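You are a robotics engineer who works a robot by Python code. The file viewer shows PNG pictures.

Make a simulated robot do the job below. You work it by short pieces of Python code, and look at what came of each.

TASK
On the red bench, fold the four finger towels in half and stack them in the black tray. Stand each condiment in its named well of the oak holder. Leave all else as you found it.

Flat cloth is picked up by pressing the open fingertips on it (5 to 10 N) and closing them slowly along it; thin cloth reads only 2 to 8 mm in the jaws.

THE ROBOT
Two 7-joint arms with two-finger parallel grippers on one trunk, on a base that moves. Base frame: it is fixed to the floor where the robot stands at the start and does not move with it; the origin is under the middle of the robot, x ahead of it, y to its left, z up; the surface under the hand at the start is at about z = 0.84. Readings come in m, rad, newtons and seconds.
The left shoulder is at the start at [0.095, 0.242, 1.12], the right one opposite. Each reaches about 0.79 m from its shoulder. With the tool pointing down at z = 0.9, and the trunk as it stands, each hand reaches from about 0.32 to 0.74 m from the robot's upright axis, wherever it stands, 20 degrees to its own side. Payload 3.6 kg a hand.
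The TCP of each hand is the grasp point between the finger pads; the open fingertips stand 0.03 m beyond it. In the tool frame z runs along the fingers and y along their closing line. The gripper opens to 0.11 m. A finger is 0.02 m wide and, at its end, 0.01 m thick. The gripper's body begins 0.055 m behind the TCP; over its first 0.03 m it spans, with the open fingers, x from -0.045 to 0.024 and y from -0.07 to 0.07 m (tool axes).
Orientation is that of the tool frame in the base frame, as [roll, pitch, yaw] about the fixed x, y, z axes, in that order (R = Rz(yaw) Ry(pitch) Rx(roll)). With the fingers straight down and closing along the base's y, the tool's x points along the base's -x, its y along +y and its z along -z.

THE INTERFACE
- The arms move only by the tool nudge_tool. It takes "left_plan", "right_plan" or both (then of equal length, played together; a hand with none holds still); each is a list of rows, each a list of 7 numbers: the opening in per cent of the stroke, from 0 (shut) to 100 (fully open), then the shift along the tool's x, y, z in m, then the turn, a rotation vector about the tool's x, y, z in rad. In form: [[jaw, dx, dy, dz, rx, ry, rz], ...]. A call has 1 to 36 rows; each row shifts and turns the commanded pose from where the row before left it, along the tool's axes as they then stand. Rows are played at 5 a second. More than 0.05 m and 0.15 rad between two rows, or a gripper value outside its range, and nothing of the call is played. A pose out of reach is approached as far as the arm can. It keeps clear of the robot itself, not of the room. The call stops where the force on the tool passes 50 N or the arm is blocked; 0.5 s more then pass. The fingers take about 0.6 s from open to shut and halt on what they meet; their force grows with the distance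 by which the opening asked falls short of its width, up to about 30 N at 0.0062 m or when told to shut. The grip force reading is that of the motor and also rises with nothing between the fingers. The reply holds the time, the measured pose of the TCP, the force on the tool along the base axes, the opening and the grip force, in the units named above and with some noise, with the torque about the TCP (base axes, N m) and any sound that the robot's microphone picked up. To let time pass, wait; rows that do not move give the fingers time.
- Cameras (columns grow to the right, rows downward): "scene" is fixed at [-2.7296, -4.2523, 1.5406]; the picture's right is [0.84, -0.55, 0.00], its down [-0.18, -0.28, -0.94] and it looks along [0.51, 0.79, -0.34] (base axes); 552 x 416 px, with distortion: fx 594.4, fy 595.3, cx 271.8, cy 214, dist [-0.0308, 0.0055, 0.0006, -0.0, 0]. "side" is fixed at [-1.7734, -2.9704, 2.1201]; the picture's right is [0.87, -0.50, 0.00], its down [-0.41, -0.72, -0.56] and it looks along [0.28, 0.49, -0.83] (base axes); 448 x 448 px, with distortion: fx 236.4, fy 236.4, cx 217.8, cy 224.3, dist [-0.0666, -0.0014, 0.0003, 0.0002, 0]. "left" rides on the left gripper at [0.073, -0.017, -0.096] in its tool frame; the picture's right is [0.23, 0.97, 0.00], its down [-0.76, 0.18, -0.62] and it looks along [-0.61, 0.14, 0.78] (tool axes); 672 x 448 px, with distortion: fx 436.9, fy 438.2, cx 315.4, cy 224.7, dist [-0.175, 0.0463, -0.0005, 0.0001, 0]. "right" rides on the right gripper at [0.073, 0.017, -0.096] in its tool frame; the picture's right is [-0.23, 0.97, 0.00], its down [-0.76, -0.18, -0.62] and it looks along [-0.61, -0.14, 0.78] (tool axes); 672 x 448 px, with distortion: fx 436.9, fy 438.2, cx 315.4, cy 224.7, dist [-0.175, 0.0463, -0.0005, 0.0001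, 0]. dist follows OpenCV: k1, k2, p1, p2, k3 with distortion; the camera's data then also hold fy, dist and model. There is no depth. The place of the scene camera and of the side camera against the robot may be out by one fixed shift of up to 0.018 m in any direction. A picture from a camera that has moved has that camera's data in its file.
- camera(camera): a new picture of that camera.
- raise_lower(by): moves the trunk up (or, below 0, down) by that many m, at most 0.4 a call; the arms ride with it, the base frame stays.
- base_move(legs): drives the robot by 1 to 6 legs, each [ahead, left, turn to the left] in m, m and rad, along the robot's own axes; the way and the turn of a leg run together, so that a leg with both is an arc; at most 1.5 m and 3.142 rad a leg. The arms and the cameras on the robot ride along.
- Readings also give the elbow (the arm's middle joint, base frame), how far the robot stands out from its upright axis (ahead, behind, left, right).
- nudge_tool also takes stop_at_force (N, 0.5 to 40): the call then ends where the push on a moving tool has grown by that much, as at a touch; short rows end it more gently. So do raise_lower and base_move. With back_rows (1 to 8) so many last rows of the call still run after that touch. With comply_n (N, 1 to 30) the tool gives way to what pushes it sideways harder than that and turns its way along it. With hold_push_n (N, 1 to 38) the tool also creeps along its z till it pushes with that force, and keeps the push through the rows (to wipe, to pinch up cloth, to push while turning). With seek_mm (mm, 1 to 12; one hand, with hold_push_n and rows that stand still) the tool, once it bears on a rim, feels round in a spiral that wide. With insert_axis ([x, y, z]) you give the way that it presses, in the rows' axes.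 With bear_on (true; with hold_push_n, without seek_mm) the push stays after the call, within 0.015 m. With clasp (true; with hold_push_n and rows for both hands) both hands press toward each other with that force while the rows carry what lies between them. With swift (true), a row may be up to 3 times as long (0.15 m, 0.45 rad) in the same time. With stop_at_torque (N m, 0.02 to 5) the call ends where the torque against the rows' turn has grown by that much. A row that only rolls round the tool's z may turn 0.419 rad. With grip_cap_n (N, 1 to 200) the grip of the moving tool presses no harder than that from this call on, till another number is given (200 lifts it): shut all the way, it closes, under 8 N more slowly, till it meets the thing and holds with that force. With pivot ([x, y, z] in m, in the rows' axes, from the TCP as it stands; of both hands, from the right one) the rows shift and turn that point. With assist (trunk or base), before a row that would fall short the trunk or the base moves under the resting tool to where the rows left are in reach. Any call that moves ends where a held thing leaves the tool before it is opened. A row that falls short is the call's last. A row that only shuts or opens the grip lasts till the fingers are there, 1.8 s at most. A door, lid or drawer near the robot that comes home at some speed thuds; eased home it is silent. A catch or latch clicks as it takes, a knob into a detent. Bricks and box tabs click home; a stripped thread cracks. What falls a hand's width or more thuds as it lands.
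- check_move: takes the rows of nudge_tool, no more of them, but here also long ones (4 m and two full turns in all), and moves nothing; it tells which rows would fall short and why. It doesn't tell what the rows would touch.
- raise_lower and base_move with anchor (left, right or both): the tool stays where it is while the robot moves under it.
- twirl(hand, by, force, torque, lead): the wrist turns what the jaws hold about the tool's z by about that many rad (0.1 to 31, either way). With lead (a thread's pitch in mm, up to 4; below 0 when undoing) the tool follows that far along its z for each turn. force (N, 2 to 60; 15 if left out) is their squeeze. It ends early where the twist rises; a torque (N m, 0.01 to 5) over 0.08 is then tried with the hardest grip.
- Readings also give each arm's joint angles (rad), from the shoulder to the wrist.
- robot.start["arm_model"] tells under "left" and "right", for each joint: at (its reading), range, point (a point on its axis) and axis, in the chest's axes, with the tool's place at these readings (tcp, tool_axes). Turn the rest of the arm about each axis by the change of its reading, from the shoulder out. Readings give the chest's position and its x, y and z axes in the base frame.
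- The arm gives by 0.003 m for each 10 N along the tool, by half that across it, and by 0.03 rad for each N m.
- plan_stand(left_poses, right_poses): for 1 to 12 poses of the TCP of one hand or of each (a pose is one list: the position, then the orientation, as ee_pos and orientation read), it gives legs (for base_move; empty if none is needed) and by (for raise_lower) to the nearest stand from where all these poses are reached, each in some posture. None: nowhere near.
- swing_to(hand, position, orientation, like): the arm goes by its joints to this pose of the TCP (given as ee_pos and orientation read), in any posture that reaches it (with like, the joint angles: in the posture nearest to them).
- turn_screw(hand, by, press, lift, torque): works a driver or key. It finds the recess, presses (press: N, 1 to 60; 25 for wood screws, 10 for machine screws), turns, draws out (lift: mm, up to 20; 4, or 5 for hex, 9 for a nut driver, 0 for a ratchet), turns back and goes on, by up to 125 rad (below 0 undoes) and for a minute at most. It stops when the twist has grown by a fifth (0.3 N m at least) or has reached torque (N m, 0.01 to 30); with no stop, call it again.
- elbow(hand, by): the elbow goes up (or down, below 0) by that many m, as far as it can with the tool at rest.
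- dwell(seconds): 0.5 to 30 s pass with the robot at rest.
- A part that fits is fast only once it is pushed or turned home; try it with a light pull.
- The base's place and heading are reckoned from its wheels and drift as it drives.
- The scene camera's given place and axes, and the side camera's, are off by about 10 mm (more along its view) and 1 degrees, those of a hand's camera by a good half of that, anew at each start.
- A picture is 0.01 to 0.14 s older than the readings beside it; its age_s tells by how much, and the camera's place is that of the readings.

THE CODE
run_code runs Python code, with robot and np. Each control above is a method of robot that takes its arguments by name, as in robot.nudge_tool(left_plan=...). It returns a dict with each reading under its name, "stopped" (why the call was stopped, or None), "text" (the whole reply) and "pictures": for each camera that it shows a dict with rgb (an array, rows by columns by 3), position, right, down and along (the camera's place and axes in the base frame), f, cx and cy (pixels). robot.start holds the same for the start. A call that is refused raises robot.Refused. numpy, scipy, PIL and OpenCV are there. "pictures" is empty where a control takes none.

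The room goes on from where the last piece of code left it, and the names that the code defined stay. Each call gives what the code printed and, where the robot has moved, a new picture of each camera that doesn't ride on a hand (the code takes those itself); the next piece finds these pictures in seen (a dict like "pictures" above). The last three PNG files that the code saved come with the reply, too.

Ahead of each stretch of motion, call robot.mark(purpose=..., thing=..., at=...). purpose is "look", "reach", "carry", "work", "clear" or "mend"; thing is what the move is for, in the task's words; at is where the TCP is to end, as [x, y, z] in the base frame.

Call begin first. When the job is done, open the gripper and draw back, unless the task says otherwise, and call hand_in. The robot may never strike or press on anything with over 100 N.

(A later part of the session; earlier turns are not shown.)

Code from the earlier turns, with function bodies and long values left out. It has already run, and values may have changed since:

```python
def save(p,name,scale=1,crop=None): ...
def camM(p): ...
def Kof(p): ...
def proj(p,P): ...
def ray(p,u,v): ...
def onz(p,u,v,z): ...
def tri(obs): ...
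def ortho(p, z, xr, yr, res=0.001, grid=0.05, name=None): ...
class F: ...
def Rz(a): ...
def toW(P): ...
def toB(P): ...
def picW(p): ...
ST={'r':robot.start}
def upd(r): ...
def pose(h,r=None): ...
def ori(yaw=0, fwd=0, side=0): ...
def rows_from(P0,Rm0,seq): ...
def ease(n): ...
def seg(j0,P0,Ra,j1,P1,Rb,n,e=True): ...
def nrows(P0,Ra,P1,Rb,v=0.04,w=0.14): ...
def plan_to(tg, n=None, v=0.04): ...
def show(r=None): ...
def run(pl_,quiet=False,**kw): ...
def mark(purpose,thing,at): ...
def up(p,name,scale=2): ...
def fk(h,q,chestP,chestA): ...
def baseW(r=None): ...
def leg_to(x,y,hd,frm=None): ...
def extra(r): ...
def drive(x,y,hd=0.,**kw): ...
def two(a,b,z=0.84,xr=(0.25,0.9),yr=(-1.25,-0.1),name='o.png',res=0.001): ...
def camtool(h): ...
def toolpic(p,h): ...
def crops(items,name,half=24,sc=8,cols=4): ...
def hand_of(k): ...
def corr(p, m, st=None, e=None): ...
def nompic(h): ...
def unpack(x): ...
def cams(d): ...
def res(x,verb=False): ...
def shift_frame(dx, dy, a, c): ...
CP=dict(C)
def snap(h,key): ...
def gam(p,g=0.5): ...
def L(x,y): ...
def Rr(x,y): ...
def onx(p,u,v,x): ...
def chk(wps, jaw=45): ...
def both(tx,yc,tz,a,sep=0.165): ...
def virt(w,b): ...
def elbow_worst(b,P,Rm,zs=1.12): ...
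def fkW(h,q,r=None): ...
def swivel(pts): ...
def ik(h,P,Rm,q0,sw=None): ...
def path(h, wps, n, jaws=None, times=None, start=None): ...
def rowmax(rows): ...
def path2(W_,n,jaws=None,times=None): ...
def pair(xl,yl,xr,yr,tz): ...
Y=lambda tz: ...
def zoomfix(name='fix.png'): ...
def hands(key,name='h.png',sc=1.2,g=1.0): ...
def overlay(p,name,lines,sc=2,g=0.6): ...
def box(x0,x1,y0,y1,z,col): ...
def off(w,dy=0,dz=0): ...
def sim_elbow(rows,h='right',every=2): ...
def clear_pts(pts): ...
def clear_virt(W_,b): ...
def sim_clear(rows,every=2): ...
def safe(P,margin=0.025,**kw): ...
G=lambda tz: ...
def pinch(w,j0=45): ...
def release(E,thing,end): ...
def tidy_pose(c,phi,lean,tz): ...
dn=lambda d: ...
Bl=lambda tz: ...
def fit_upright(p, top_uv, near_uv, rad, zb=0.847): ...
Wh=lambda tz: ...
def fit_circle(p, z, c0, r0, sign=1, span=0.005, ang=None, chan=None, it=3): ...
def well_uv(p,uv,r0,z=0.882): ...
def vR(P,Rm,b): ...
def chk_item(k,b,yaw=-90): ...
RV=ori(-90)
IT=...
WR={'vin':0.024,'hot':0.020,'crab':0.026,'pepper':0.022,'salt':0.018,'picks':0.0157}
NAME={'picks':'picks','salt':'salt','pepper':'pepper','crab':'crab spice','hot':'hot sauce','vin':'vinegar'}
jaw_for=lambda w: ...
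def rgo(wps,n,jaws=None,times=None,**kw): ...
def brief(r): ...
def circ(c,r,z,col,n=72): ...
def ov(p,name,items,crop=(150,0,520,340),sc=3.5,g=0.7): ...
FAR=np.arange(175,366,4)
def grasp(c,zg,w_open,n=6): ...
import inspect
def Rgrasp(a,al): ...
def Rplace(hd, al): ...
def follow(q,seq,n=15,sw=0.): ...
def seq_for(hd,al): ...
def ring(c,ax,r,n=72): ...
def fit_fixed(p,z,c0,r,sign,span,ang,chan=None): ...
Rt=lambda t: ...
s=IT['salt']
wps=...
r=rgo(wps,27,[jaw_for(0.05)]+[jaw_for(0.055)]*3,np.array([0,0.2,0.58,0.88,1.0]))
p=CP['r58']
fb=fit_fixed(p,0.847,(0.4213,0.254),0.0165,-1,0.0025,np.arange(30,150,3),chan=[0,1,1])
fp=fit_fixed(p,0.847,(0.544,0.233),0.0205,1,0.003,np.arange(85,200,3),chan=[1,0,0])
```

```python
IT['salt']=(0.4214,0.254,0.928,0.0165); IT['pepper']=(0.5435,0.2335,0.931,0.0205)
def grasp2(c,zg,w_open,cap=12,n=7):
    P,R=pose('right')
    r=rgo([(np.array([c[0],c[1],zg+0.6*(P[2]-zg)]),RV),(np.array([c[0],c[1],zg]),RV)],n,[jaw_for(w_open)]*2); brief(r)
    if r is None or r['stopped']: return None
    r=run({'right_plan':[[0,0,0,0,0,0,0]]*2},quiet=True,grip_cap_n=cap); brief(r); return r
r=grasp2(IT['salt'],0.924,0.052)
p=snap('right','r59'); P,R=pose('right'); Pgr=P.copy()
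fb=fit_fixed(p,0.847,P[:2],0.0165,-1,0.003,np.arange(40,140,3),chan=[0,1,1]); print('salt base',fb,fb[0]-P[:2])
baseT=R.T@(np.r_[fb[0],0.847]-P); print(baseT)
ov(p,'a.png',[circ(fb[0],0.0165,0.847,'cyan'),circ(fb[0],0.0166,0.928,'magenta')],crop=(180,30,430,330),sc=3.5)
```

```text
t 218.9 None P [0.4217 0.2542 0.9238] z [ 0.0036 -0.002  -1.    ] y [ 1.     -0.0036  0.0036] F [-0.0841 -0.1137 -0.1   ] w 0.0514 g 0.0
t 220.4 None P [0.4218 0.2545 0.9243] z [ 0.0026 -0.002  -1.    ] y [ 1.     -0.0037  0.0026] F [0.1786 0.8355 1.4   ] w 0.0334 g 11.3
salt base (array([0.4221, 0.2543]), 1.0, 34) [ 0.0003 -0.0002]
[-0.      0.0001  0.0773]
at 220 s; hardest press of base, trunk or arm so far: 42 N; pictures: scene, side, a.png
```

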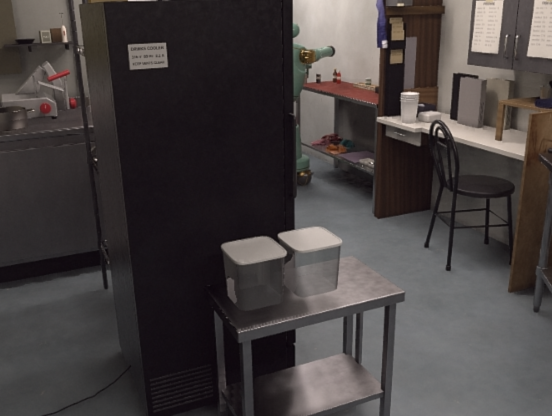

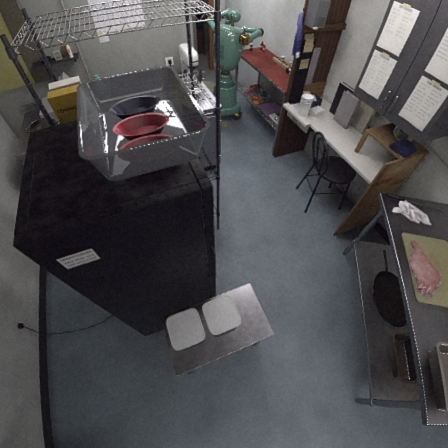

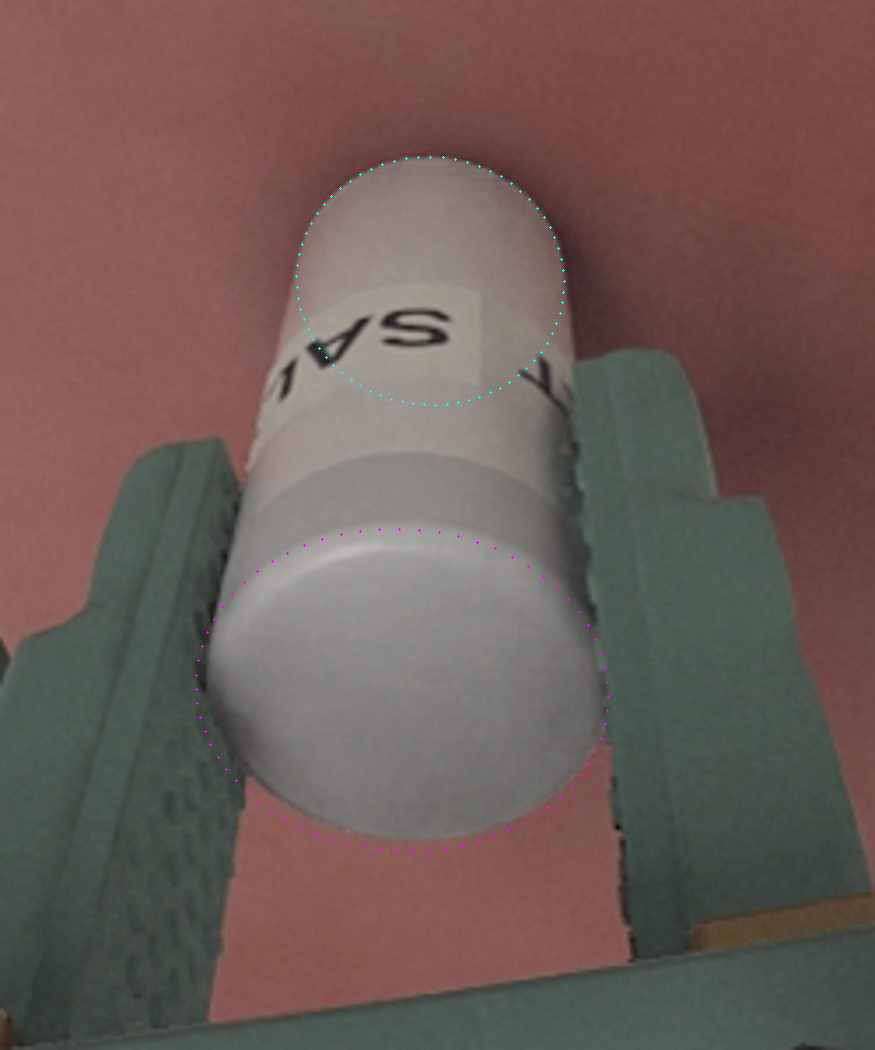

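```python
WC={'salt':np.array([0.7142,-0.4418]),'pepper':np.array([0.7147,-0.3818]),'hot':np.array([0.7158,-0.2624]),'vin':np.array([0.7164,-0.2027])}
WR.update(salt=0.0184,pepper=0.0224,hot=0.0204)
def look_well(k,key,rj,ang=np.arange(45,135,3),chan=None):
    p=snap('right',key); P,R=pose('right'); B=P+R@baseT
    fw=fit_fixed(p,0.875,WC[k],WR[k],1,0.002,ang,chan); print('well',fw,'base',B, 'diff',None if fw is None else fw[0]-B[:2])
    ov(p,'a.png',[circ(WC[k] if fw is None else fw[0],WR[k],0.875,'yellow'),circ(B,rj,B[2],'cyan')],crop=(210,0,410,160),sc=5.5)
    return fw,B
mark('carry','salt',[*WC['salt'],0.931])
Ph=np.r_[WC['salt'],0.886]-RV@baseT
r=rgo([(Pgr+[0.003,-0.008,0.04],RV),(np.array([0.50,0.05,0.995]),RV),(np.array([0.645,-0.36,1.0]),RV),(np.array([Ph[0]-0.008,Ph[1]+0.003,0.985]),RV),(Ph,RV)],30,times=np.array([0,0.12,0.35,0.72,0.88,1.0])); brief(r)
if r is not None: fw,B=look_well('salt','r60',0.0165); save(gam(CP['r60'],0.8),'b.png',1.5)
```

```text
rows too long (0.0569, 0.0012)
at 220 s; hardest press of base, trunk or arm so far: 42 N; pictures: none, as the robot has not moved
```

```python
def rauto(wps,times,jaws=None,n0=10,lim=0.044,**kw):
    for n in range(n0,37):
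        m=rowmax(path('right',wps,n,jaws,times))
        if m[0]<=lim and m[1]<=0.14: break
    return rgo(wps,n,jaws,times,**kw)
r=rauto([(Pgr+[0.003,-0.008,0.04],RV),(np.array([0.50,0.05,0.995]),RV),(np.array([0.645,-0.36,1.0]),RV),(np.array([Ph[0]-0.008,Ph[1]+0.003,0.985]),RV),(Ph,RV)],np.array([0,0.10,0.34,0.76,0.91,1.0])); brief(r)
if r is not None: fw,B=look_well('salt','r60',0.0165); save(gam(CP['r60'],0.8),'b.png',1.5)
```

```text
t 227.6 None P [ 0.715  -0.4417  0.9616] z [-0.0004 -0.002  -1.    ] y [ 1.     -0.0017 -0.0004] F [-0.1535 -0.3262 -1.2   ] w 0.0334 g 11.5
well (array([ 0.7146, -0.4418]), 1.0, 30) base [ 0.715  -0.4419  0.8843] diff [-0.0004  0.0001]
at 228 s; hardest press of base, trunk or arm so far: 42 N; pictures: scene, side, a.png, b.png
```

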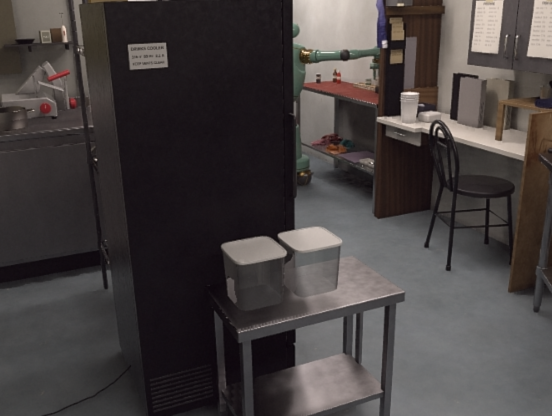

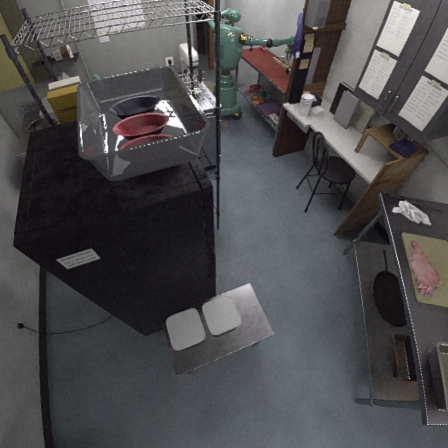

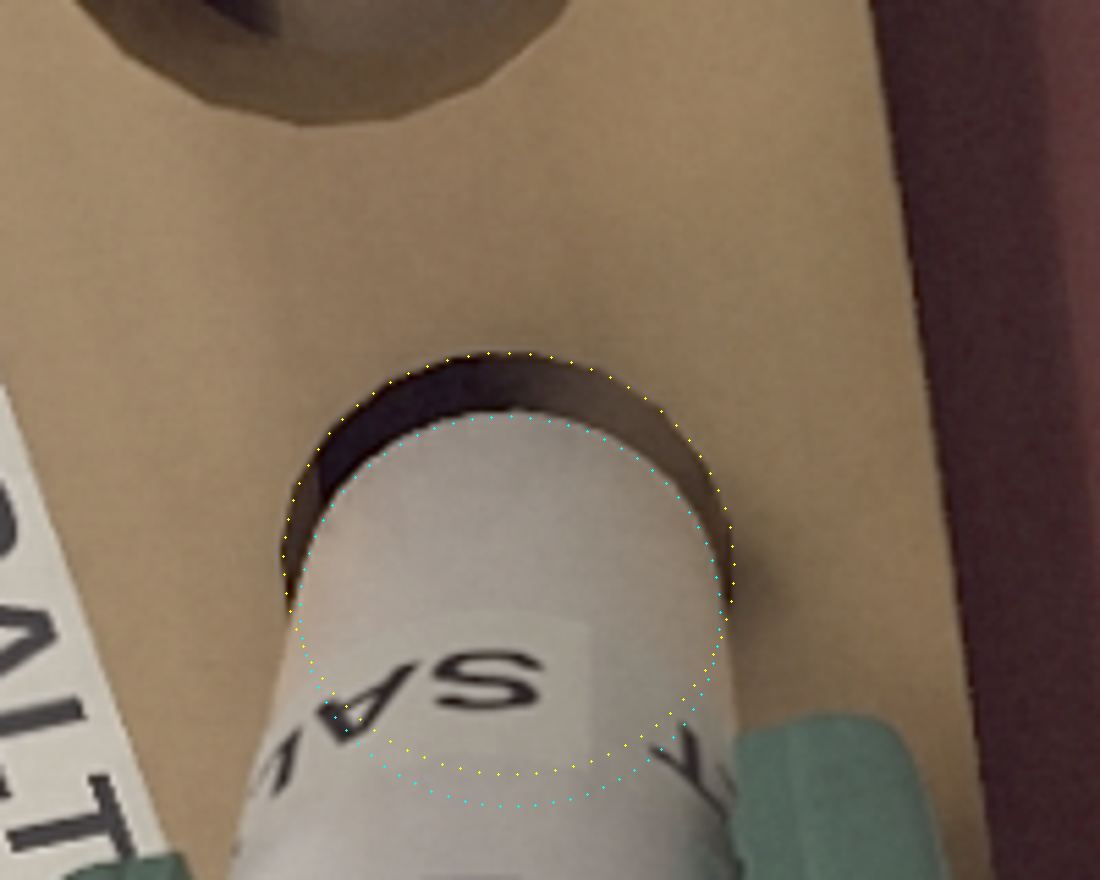

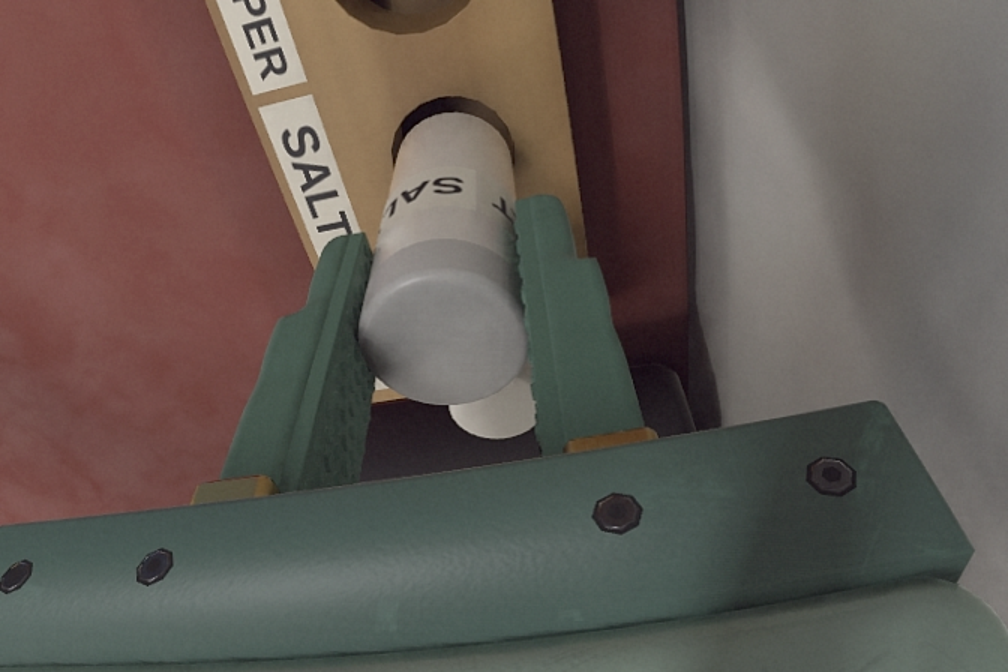

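```python
def insert(d,f=5):
    P,R=pose('right'); B=P+R@baseT
    r=rgo([(P+[d[0],d[1],-0.004],R),(P+[d[0],d[1],0.848-B[2]],R)],9,stop_at_force=f); brief(r)
    P,R=pose('right'); B=P+R@baseT; print('base',B); return r,B
r,B=insert((-0.0005,-0.0004))
p=snap('right','r61'); save(gam(p,0.8),'a.png',1.2)
```

```text
t 229.8 stopped in row 9 (right hand): the force on the tool changed by as much as was asked; the commanded pose now lies on the row's line, as far along as the tool got P [ 0.7147 -0.4422  0.9323] z [ 0.0006  0.003  -1.    ] y [1.     0.0003 0.0006] F [-0.0339  0.9049 -0.8   ] w 0.0334 g 11.2
  >> ["stopped in row 9 (right hand): the force on the tool changed by as much as was asked; the commanded pose now lies on the row's line, as far along as the tool got"]
base [ 0.7149 -0.442   0.855 ]
at 230 s; hardest press of base, trunk or arm so far: 42 N; pictures: scene, side, a.png
```

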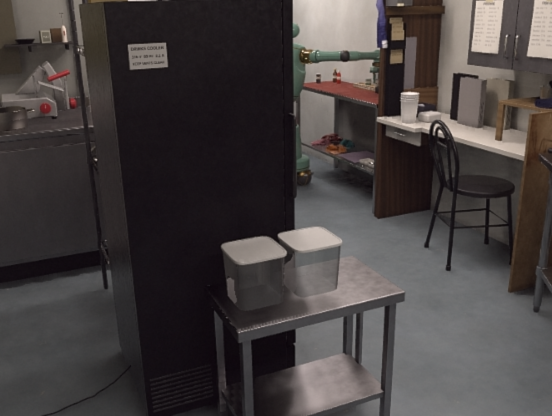

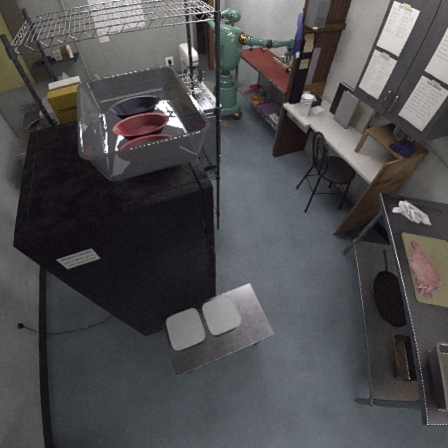

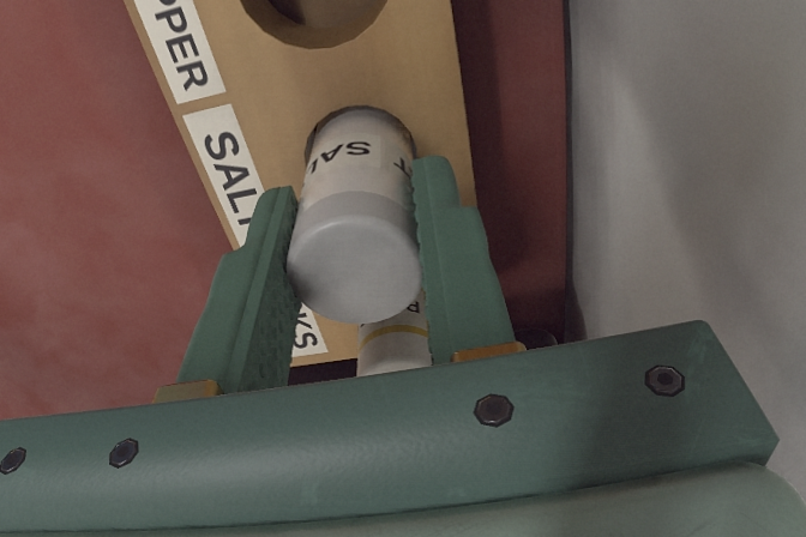

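```python
def release_to(kprev,w_rel,knext,w_next,mids,zh,times):
    P0,Ra=pose('right'); c=IT[knext]
    mark('clear',NAME[kprev],P0+[0,0,0.06])
    r=run({'right_plan':[[jaw_for(w_rel),0,0,0,0,0,0]]},quiet=True); brief(r)
    mark('reach',NAME[knext],[c[0],c[1],0.925])
    wps=[(np.array(m,float),RV) for m in mids]+[(np.array([c[0],c[1],zh]),RV)]
    r=rauto(wps,np.array(times),[jaw_for(w_rel)]+[jaw_for(w_next)]*(len(wps)-1)); brief(r); return r
P0,Ra=pose('right')
r=release_to('salt',0.05,'pepper',0.06,[P0+[0,0,0.052],(0.675,-0.33,1.005),(0.56,0.17,1.005)],0.992,[0,0.15,0.33,0.86,1.0])
p=snap('right','r62'); save(gam(p,0.8),'b.png',1.5)
c=IT['pepper']
fb=fit_fixed(p,0.847,c[:2],0.0205,1,0.003,np.arange(30,150,3),chan=[1,0,0]); print('base',fb)
for zt in (0.928,0.931): print(zt,fit_circle(p,zt,c[:2],0.0206,-1,0.003,ang=FAR,chan=[0,1,1]))
ov(p,'a.png',[circ(fb[0],0.0205,0.847,'cyan'),circ(fb[0],0.0206,0.93,'magenta')],crop=(210,0,410,180),sc=4)
```

```text
t 230.4 None P [ 0.714  -0.4421  0.9315] z [ 0.0006  0.003  -1.    ] y [ 1.     -0.0017  0.0006] F [-0.1683 -0.2273 -0.3   ] w 0.0504 g 0.1
t 237.4 None P [0.5419 0.2327 0.9916] z [-0.0036 -0.003  -1.    ] y [ 1.     -0.0017 -0.0036] F [-0.0251 -0.5093 -0.2   ] w 0.0595 g 0.0
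base (array([0.5452, 0.2329]), 0.972972972972973, 37)
0.928 (array([0.5451, 0.2307]), np.float64(0.021054489155684697), 1.0, 48)
0.931 (array([0.5455, 0.2321]), np.float64(0.020663485232989828), 1.0, 48)
at 237 s; hardest press of base, trunk or arm so far: 42 N; pictures: scene, side, b.png, a.png
```

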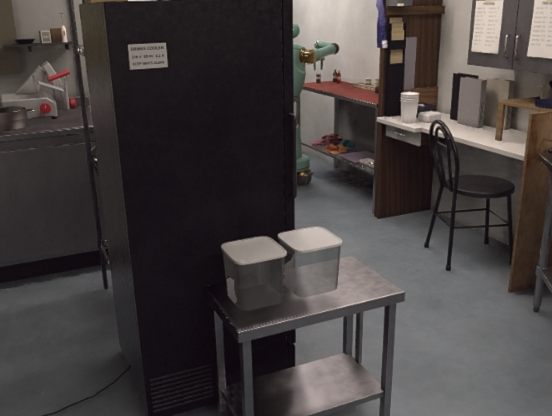

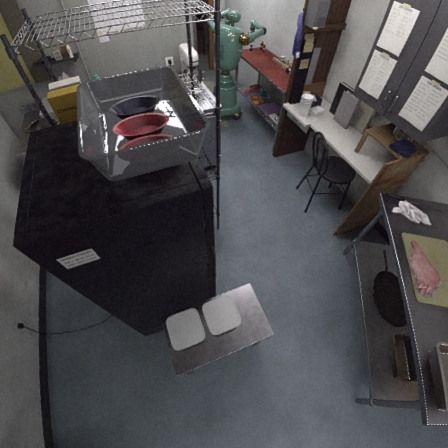

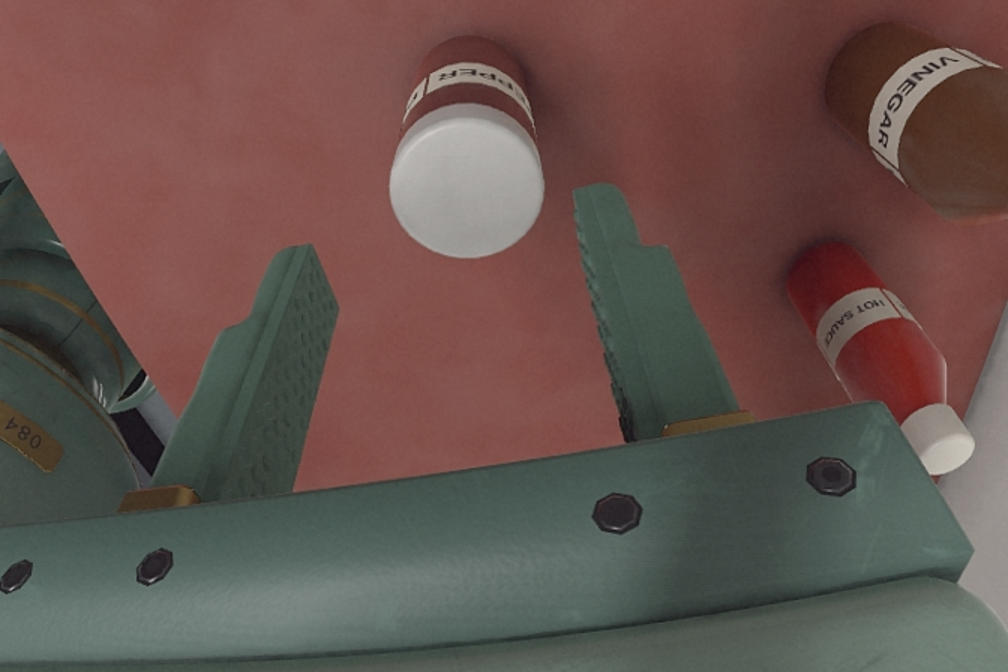

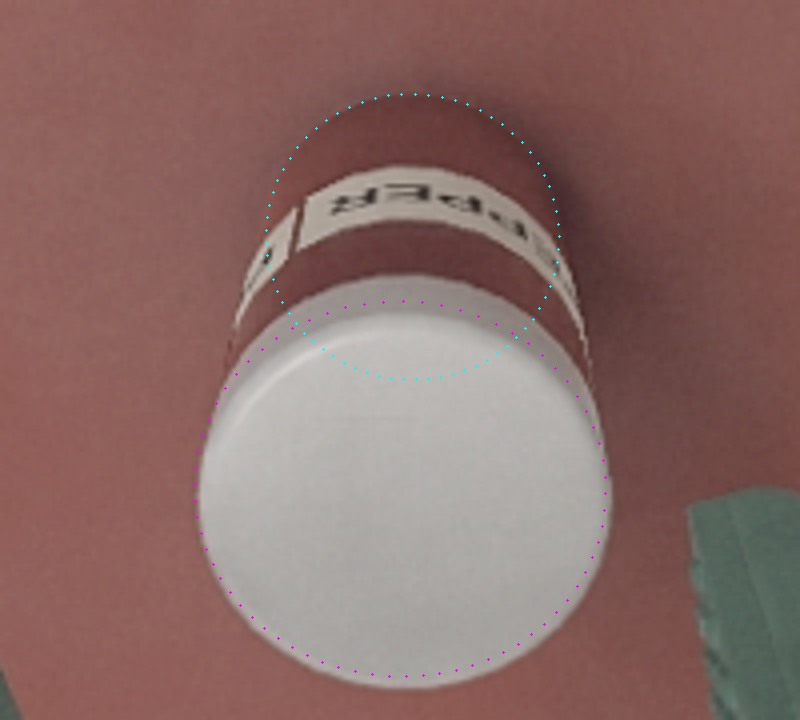

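```python
r=grasp2((0.5448,0.2326),0.927,0.059)
p=snap('right','r63'); P,R=pose('right'); Pgr=P.copy()
fb=fit_fixed(p,0.847,P[:2],0.0205,1,0.003,np.arange(40,140,3),chan=[1,0,0]); print('base',fb,fb[0]-P[:2])
baseT=R.T@(np.r_[fb[0],0.847]-P); print(baseT)
ov(p,'a.png',[circ(fb[0],0.0205,0.847,'cyan'),circ(fb[0],0.0206,0.931,'magenta')],crop=(180,30,430,330),sc=3)
p=CP['r62']
fv=fit_fixed(p,0.847,(0.703,0.21),0.0225,1,0.005,np.arange(95,215,3),chan=[1,0,1]); fh=fit_fixed(p,0.847,(0.69,0.118),0.0185,1,0.005,np.arange(70,190,3),chan=[0,1,1]); print(fv,fh)
ov(p,'b.png',[circ(fv[0],0.0225,0.847,'cyan'),circ(fv[0],0.0225,0.92,'lime'),circ(fh[0],0.0185,0.847,'cyan'),circ(fh[0],0.0185,0.92,'lime'),circ(fh[0],0.012,0.956,'magenta')],crop=(490,0,672,340),sc=3)
```

```text
t 239.0 None P [0.5452 0.2324 0.928 ] z [ 0.0004  0.005  -1.    ] y [1.     0.0063 0.0004] F [-0.0694 -0.2126 -0.1   ] w 0.0595 g 0.0
t 240.8 None P [0.5452 0.2326 0.9276] z [ 0.0036  0.     -1.    ] y [1.     0.0063 0.0036] F [-0.282  -0.1432 -0.3   ] w 0.0413 g 11.4
base (array([0.5457, 0.2324]), 0.96875, 32) [ 0.0005 -0.0002]
[-0.0002  0.0002  0.0806]
(array([0.7026, 0.2086]), 0.95, 40) (array([0.6873, 0.1189]), 0.6410256410256411, 39)
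at 241 s; hardest press of base, trunk or arm so far: 42 N; pictures: scene, side, a.png, b.png
```

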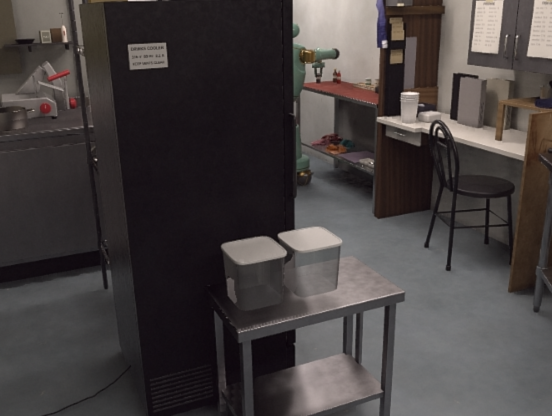

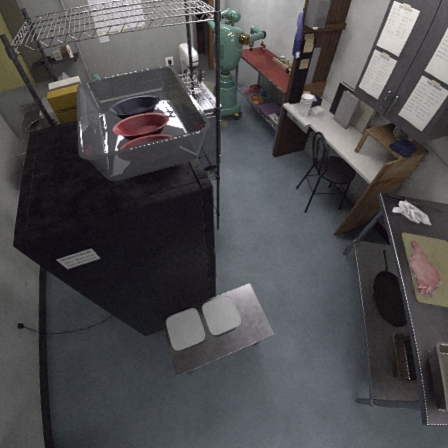

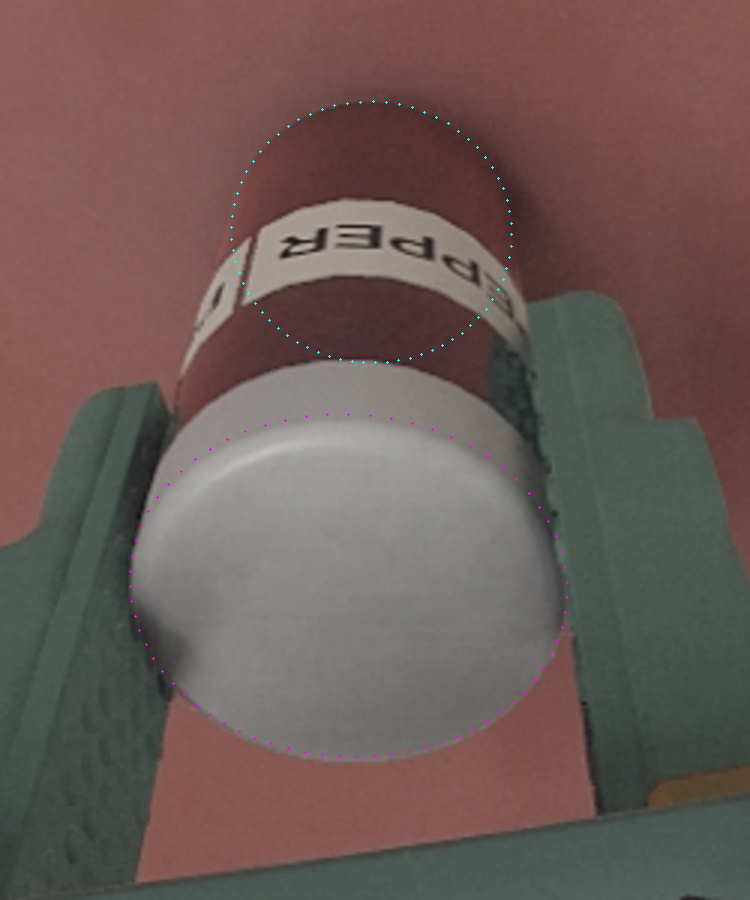

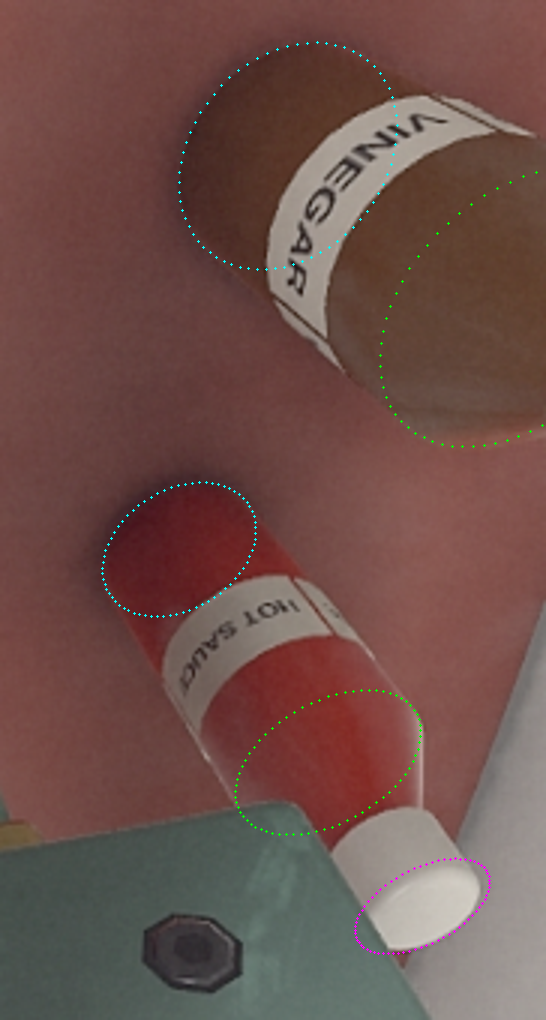

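```python
IT['hot']=(0.6875,0.1185,0.956,0.0185); IT['vin']=(0.7026,0.2086,0.964,0.0225)
WC['pepper']=np.array([0.7150,-0.3819])
mark('carry','pepper',[*WC['pepper'],0.935])
Ph=np.r_[WC['pepper'],0.887]-RV@baseT
r=rauto([(Pgr+[0.001,-0.008,0.04],RV),(np.array([0.565,0.05,1.01]),RV),(np.array([0.665,-0.33,1.03]),RV),(np.array([Ph[0]-0.004,Ph[1],1.01]),RV),(Ph,RV)],np.array([0,0.10,0.32,0.72,0.86,1.0])); brief(r)
if r is not None: fw,B=look_well('pepper','r64',0.0205); save(gam(CP['r64'],0.8),'b.png',1.5)
```

```text
t 248.0 None P [ 0.7136 -0.3818  0.9661] z [-0.0016  0.002  -1.    ] y [ 1.     -0.0007 -0.0016] F [-0.0251 -0.5093 -1.3   ] w 0.0413 g 11.9
well (array([ 0.7152, -0.382 ]), 0.7333333333333333, 15) base [ 0.7137 -0.3819  0.8855] diff [ 0.0015 -0.0001]
at 248 s; hardest press of base, trunk or arm so far: 42 N; pictures: scene, side, a.png, b.png
```

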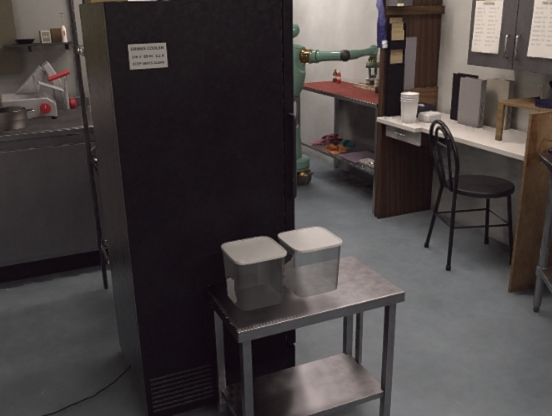

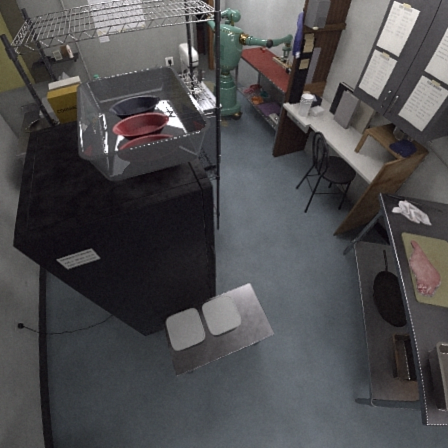

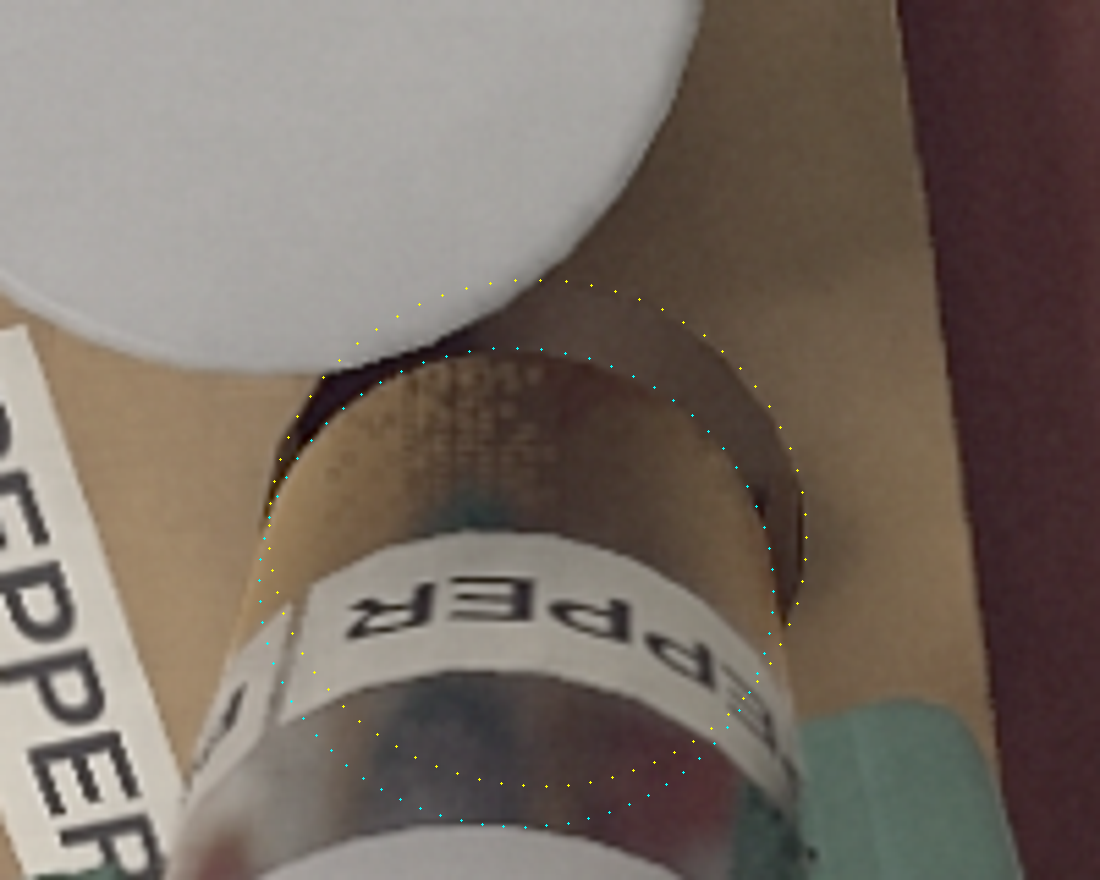

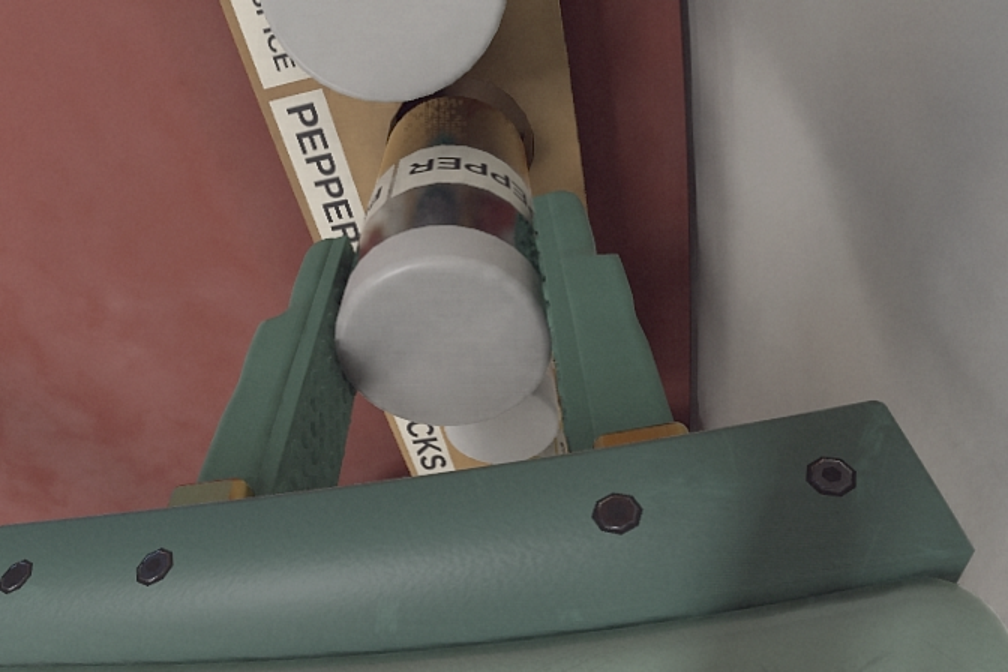

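```python
r,B=insert((0.0011,0.0))
p=snap('right','r65'); save(gam(p,0.8),'a.png',1.2)
```

```text
t 250.4 stopped in row 9 (right hand): the force on the tool changed by as much as was asked; the commanded pose now lies on the row's line, as far along as the tool got P [ 0.7146 -0.3819  0.9348] z [-0.0016  0.002  -1.    ] y [ 1.     -0.0007 -0.0016] F [-0.5344 -0.4842 -0.4   ] w 0.0413 g 11.6
  >> ["stopped in row 9 (right hand): the force on the tool changed by as much as was asked; the commanded pose now lies on the row's line, as far along as the tool got"]
base [ 0.7147 -0.382   0.8542]
at 250 s; hardest press of base, trunk or arm so far: 42 N; pictures: scene, side, a.png
```

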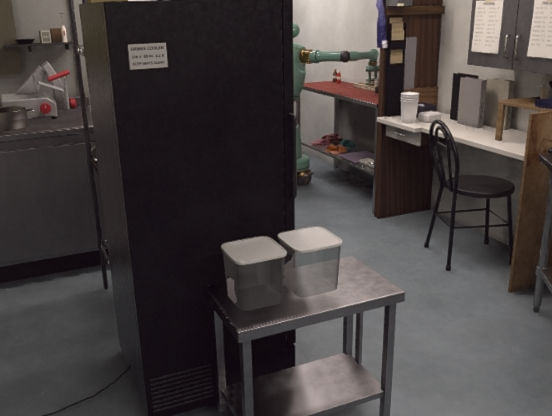

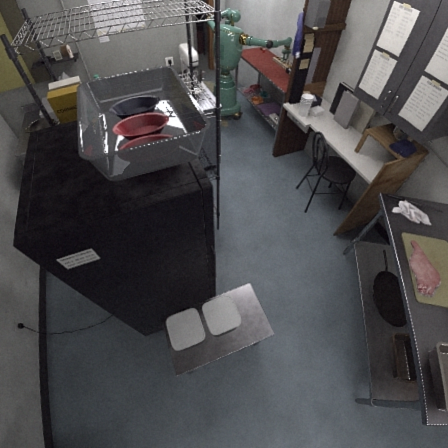

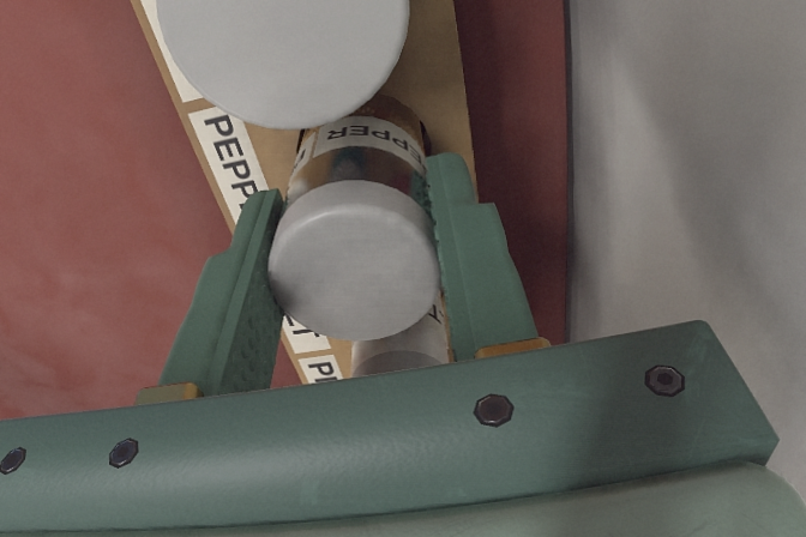

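```python
P0,Ra=pose('right')
r=release_to('pepper',0.057,'hot',0.057,[P0+[0,0,0.052],(0.708,-0.29,1.018),(0.69,0.06,1.02)],1.012,[0,0.2,0.4,0.87,1.0])
p=snap('right','r66'); save(gam(p,0.8),'b.png',1.5)
c=IT['hot']
fb=fit_fixed(p,0.847,c[:2],0.0185,1,0.004,np.arange(30,150,3),chan=[0,1,1]); print('base',fb)
for zt in (0.952,0.956): print(zt,fit_circle(p,zt,c[:2],0.011,-1,0.004,ang=FAR,chan=[0,1,1]))
ov(p,'a.png',[circ(fb[0],0.0185,0.847,'cyan'),circ(fb[0],0.0185,0.92,'lime'),circ(fb[0],0.011,0.955,'magenta')],crop=(210,0,410,180),sc=4)
```

```text
t 250.9 None P [ 0.7151 -0.3817  0.9353] z [-0.0016  0.002  -1.    ] y [ 1.     -0.0007 -0.0016] F [-0.2524 -0.341  -0.2   ] w 0.0574 g 0.0
t 256.2 None P [0.6872 0.1182 1.0124] z [-0.0016  0.002  -1.    ] y [ 1.     -0.0027 -0.0016] F [-0.0251 -0.5093 -0.3   ] w 0.0574 g 0.1
base (array([0.6897, 0.1162]), 0.925, 40)
0.952 (array([0.6893, 0.113 ]), np.float64(0.010627913779224478), 1.0, 48)
0.956 (array([0.6898, 0.115 ]), np.float64(0.01036002292173304), 1.0, 48)
at 256 s; hardest press of base, trunk or arm so far: 42 N; pictures: scene, side, b.png, a.png
```

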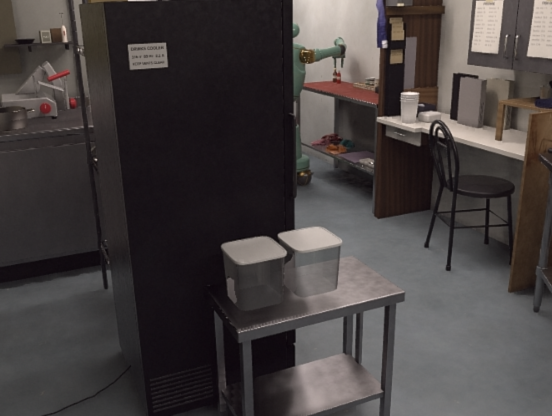

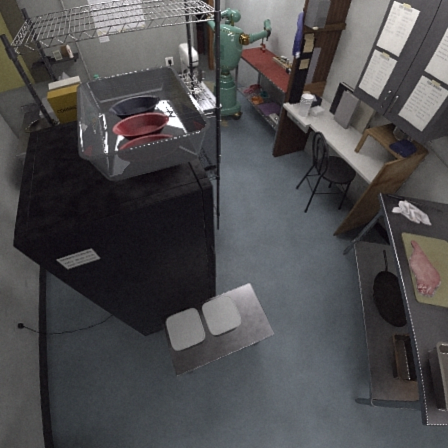

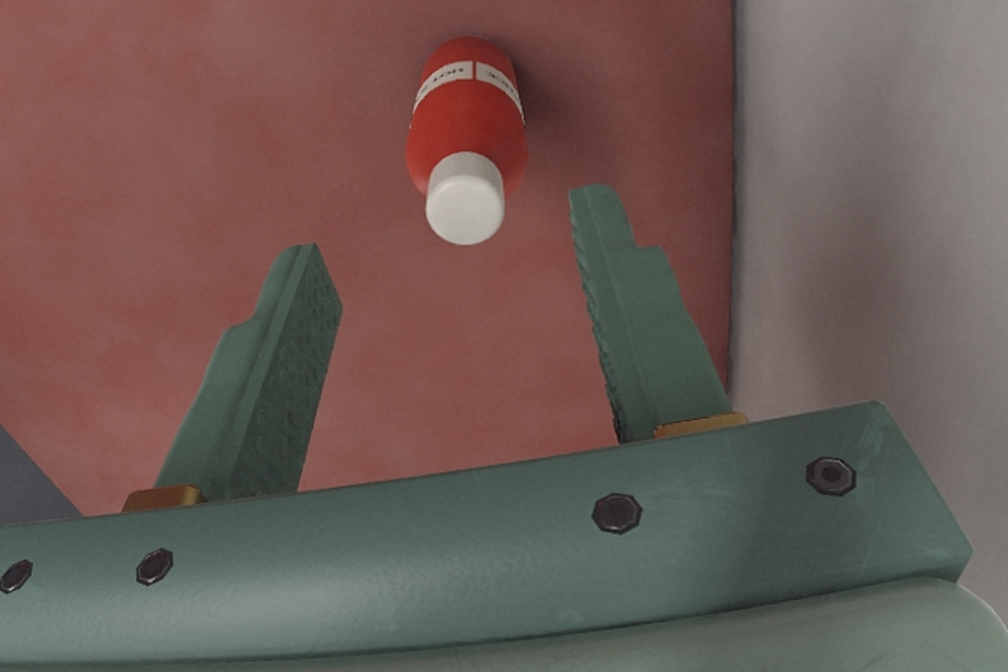

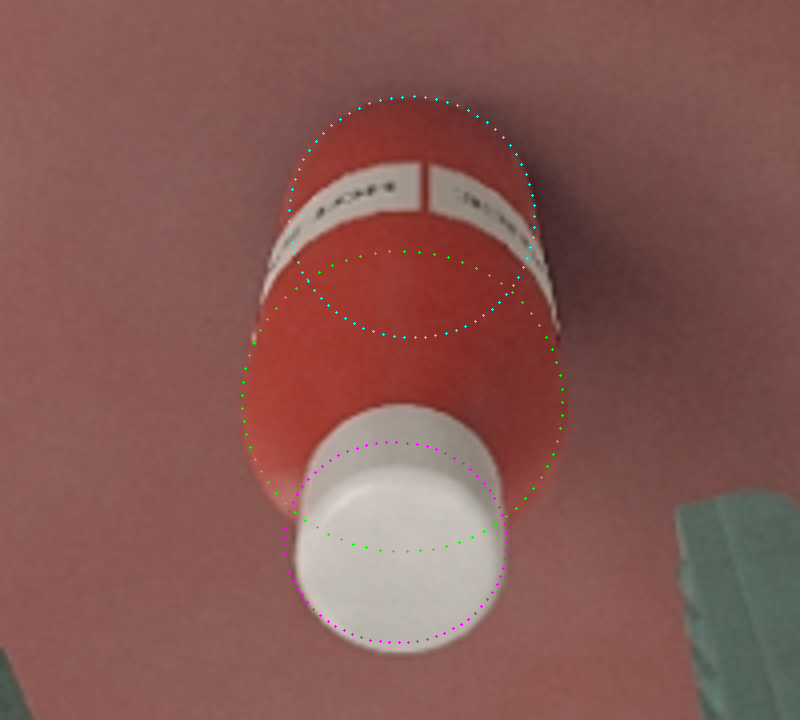

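```python
r=grasp2((0.6893,0.1162),0.923,0.055,n=9)
p=snap('right','r67'); P,R=pose('right'); Pgr=P.copy()
save(gam(p,0.8),'b.png',1.2)
fb=fit_fixed(p,0.847,P[:2],0.0185,1,0.003,np.arange(40,140,3),chan=[0,1,1]); print('base',fb,fb[0]-P[:2])
baseT=R.T@(np.r_[fb[0],0.847]-P); print(baseT)
ov(p,'a.png',[circ(fb[0],0.0185,0.847,'cyan'),circ(fb[0],0.0185,0.92,'lime')],crop=(180,30,430,330),sc=3)
```

```text
t 258.5 None P [0.689  0.1168 0.9226] z [ 0.0056 -0.004  -1.    ] y [ 1.     -0.0016  0.0056] F [ 0.2568 -0.3661 -0.2   ] w 0.0545 g 0.0
t 260.1 None P [0.689  0.1168 0.9226] z [ 0.0036 -0.005  -1.    ] y [ 1.     -0.0016  0.0036] F [ 0.   0.  -0.1] w 0.0377 g 11.1
base (array([0.6901, 0.1154]), 1.0, 34) [ 0.001  -0.0014]
[-0.001   0.0008  0.0756]
at 260 s; hardest press of base, trunk or arm so far: 42 N; pictures: scene, side, b.png, a.png
```

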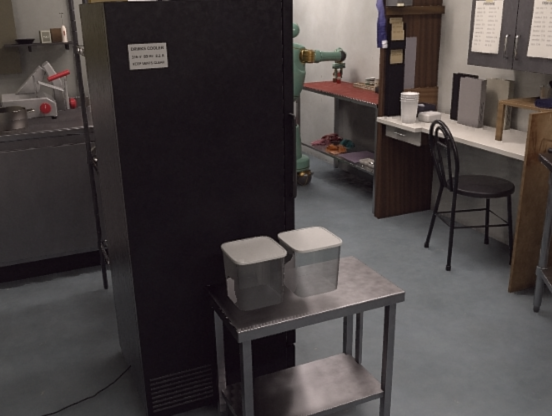

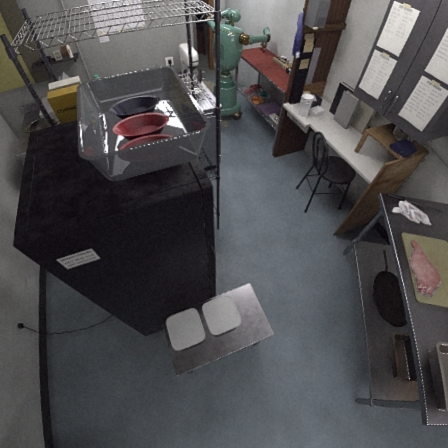

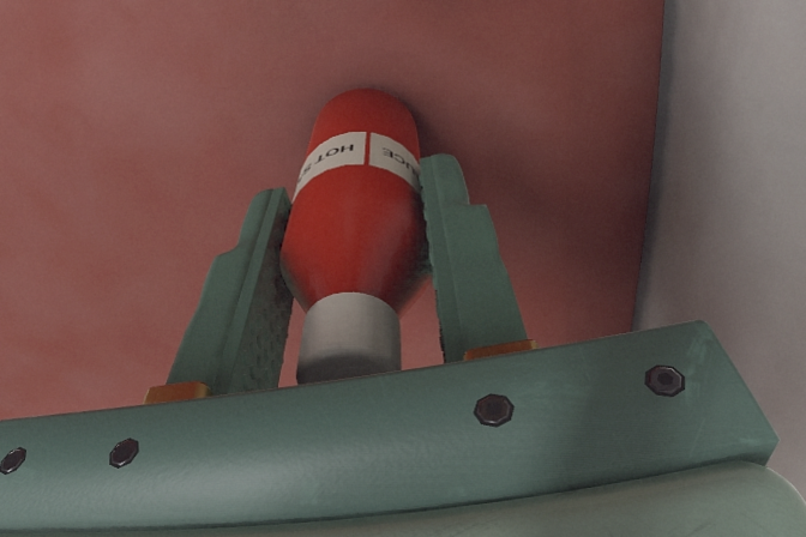

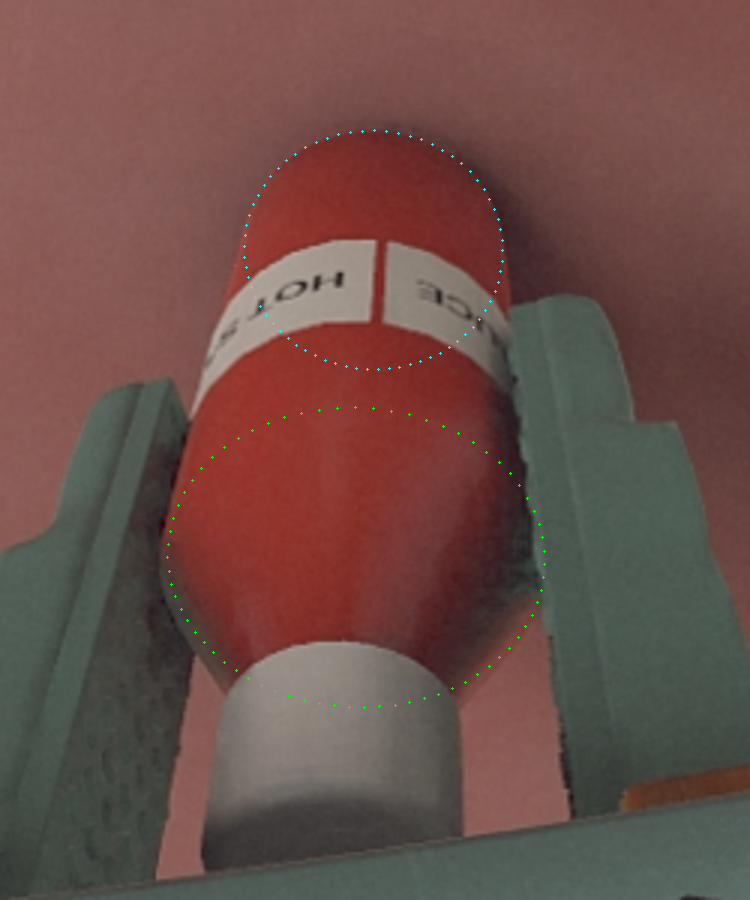

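```python
mark('carry','hot sauce',[*WC['hot'],0.93])
Ph=np.r_[WC['hot'],0.886]-RV@baseT
r=rauto([(Pgr+[0.001,-0.008,0.04],RV),(np.array([0.698,-0.01,0.988]),RV),(np.array([Ph[0]-0.001,Ph[1]+0.012,0.984]),RV),(Ph,RV)],np.array([0,0.16,0.4,0.84,1.0]),n0=20); brief(r)
if r is not None: fw,B=look_well('hot','r68',0.0185,chan=[0,1,0]); save(gam(CP['r68'],0.8),'b.png',1.2)
```

```text
t 264.6 None P [ 0.7172 -0.2612  0.9599] z [ 0.0006  0.004  -1.    ] y [1.     0.0063 0.0006] F [-0.2967 -0.0443 -1.3   ] w 0.0377 g 11.5
well (array([ 0.7164, -0.2628]), 1.0, 30) base [ 0.718  -0.2619  0.8843] diff [-0.0016 -0.0009]
at 265 s; hardest press of base, trunk or arm so far: 42 N; pictures: scene, side, a.png, b.png
```

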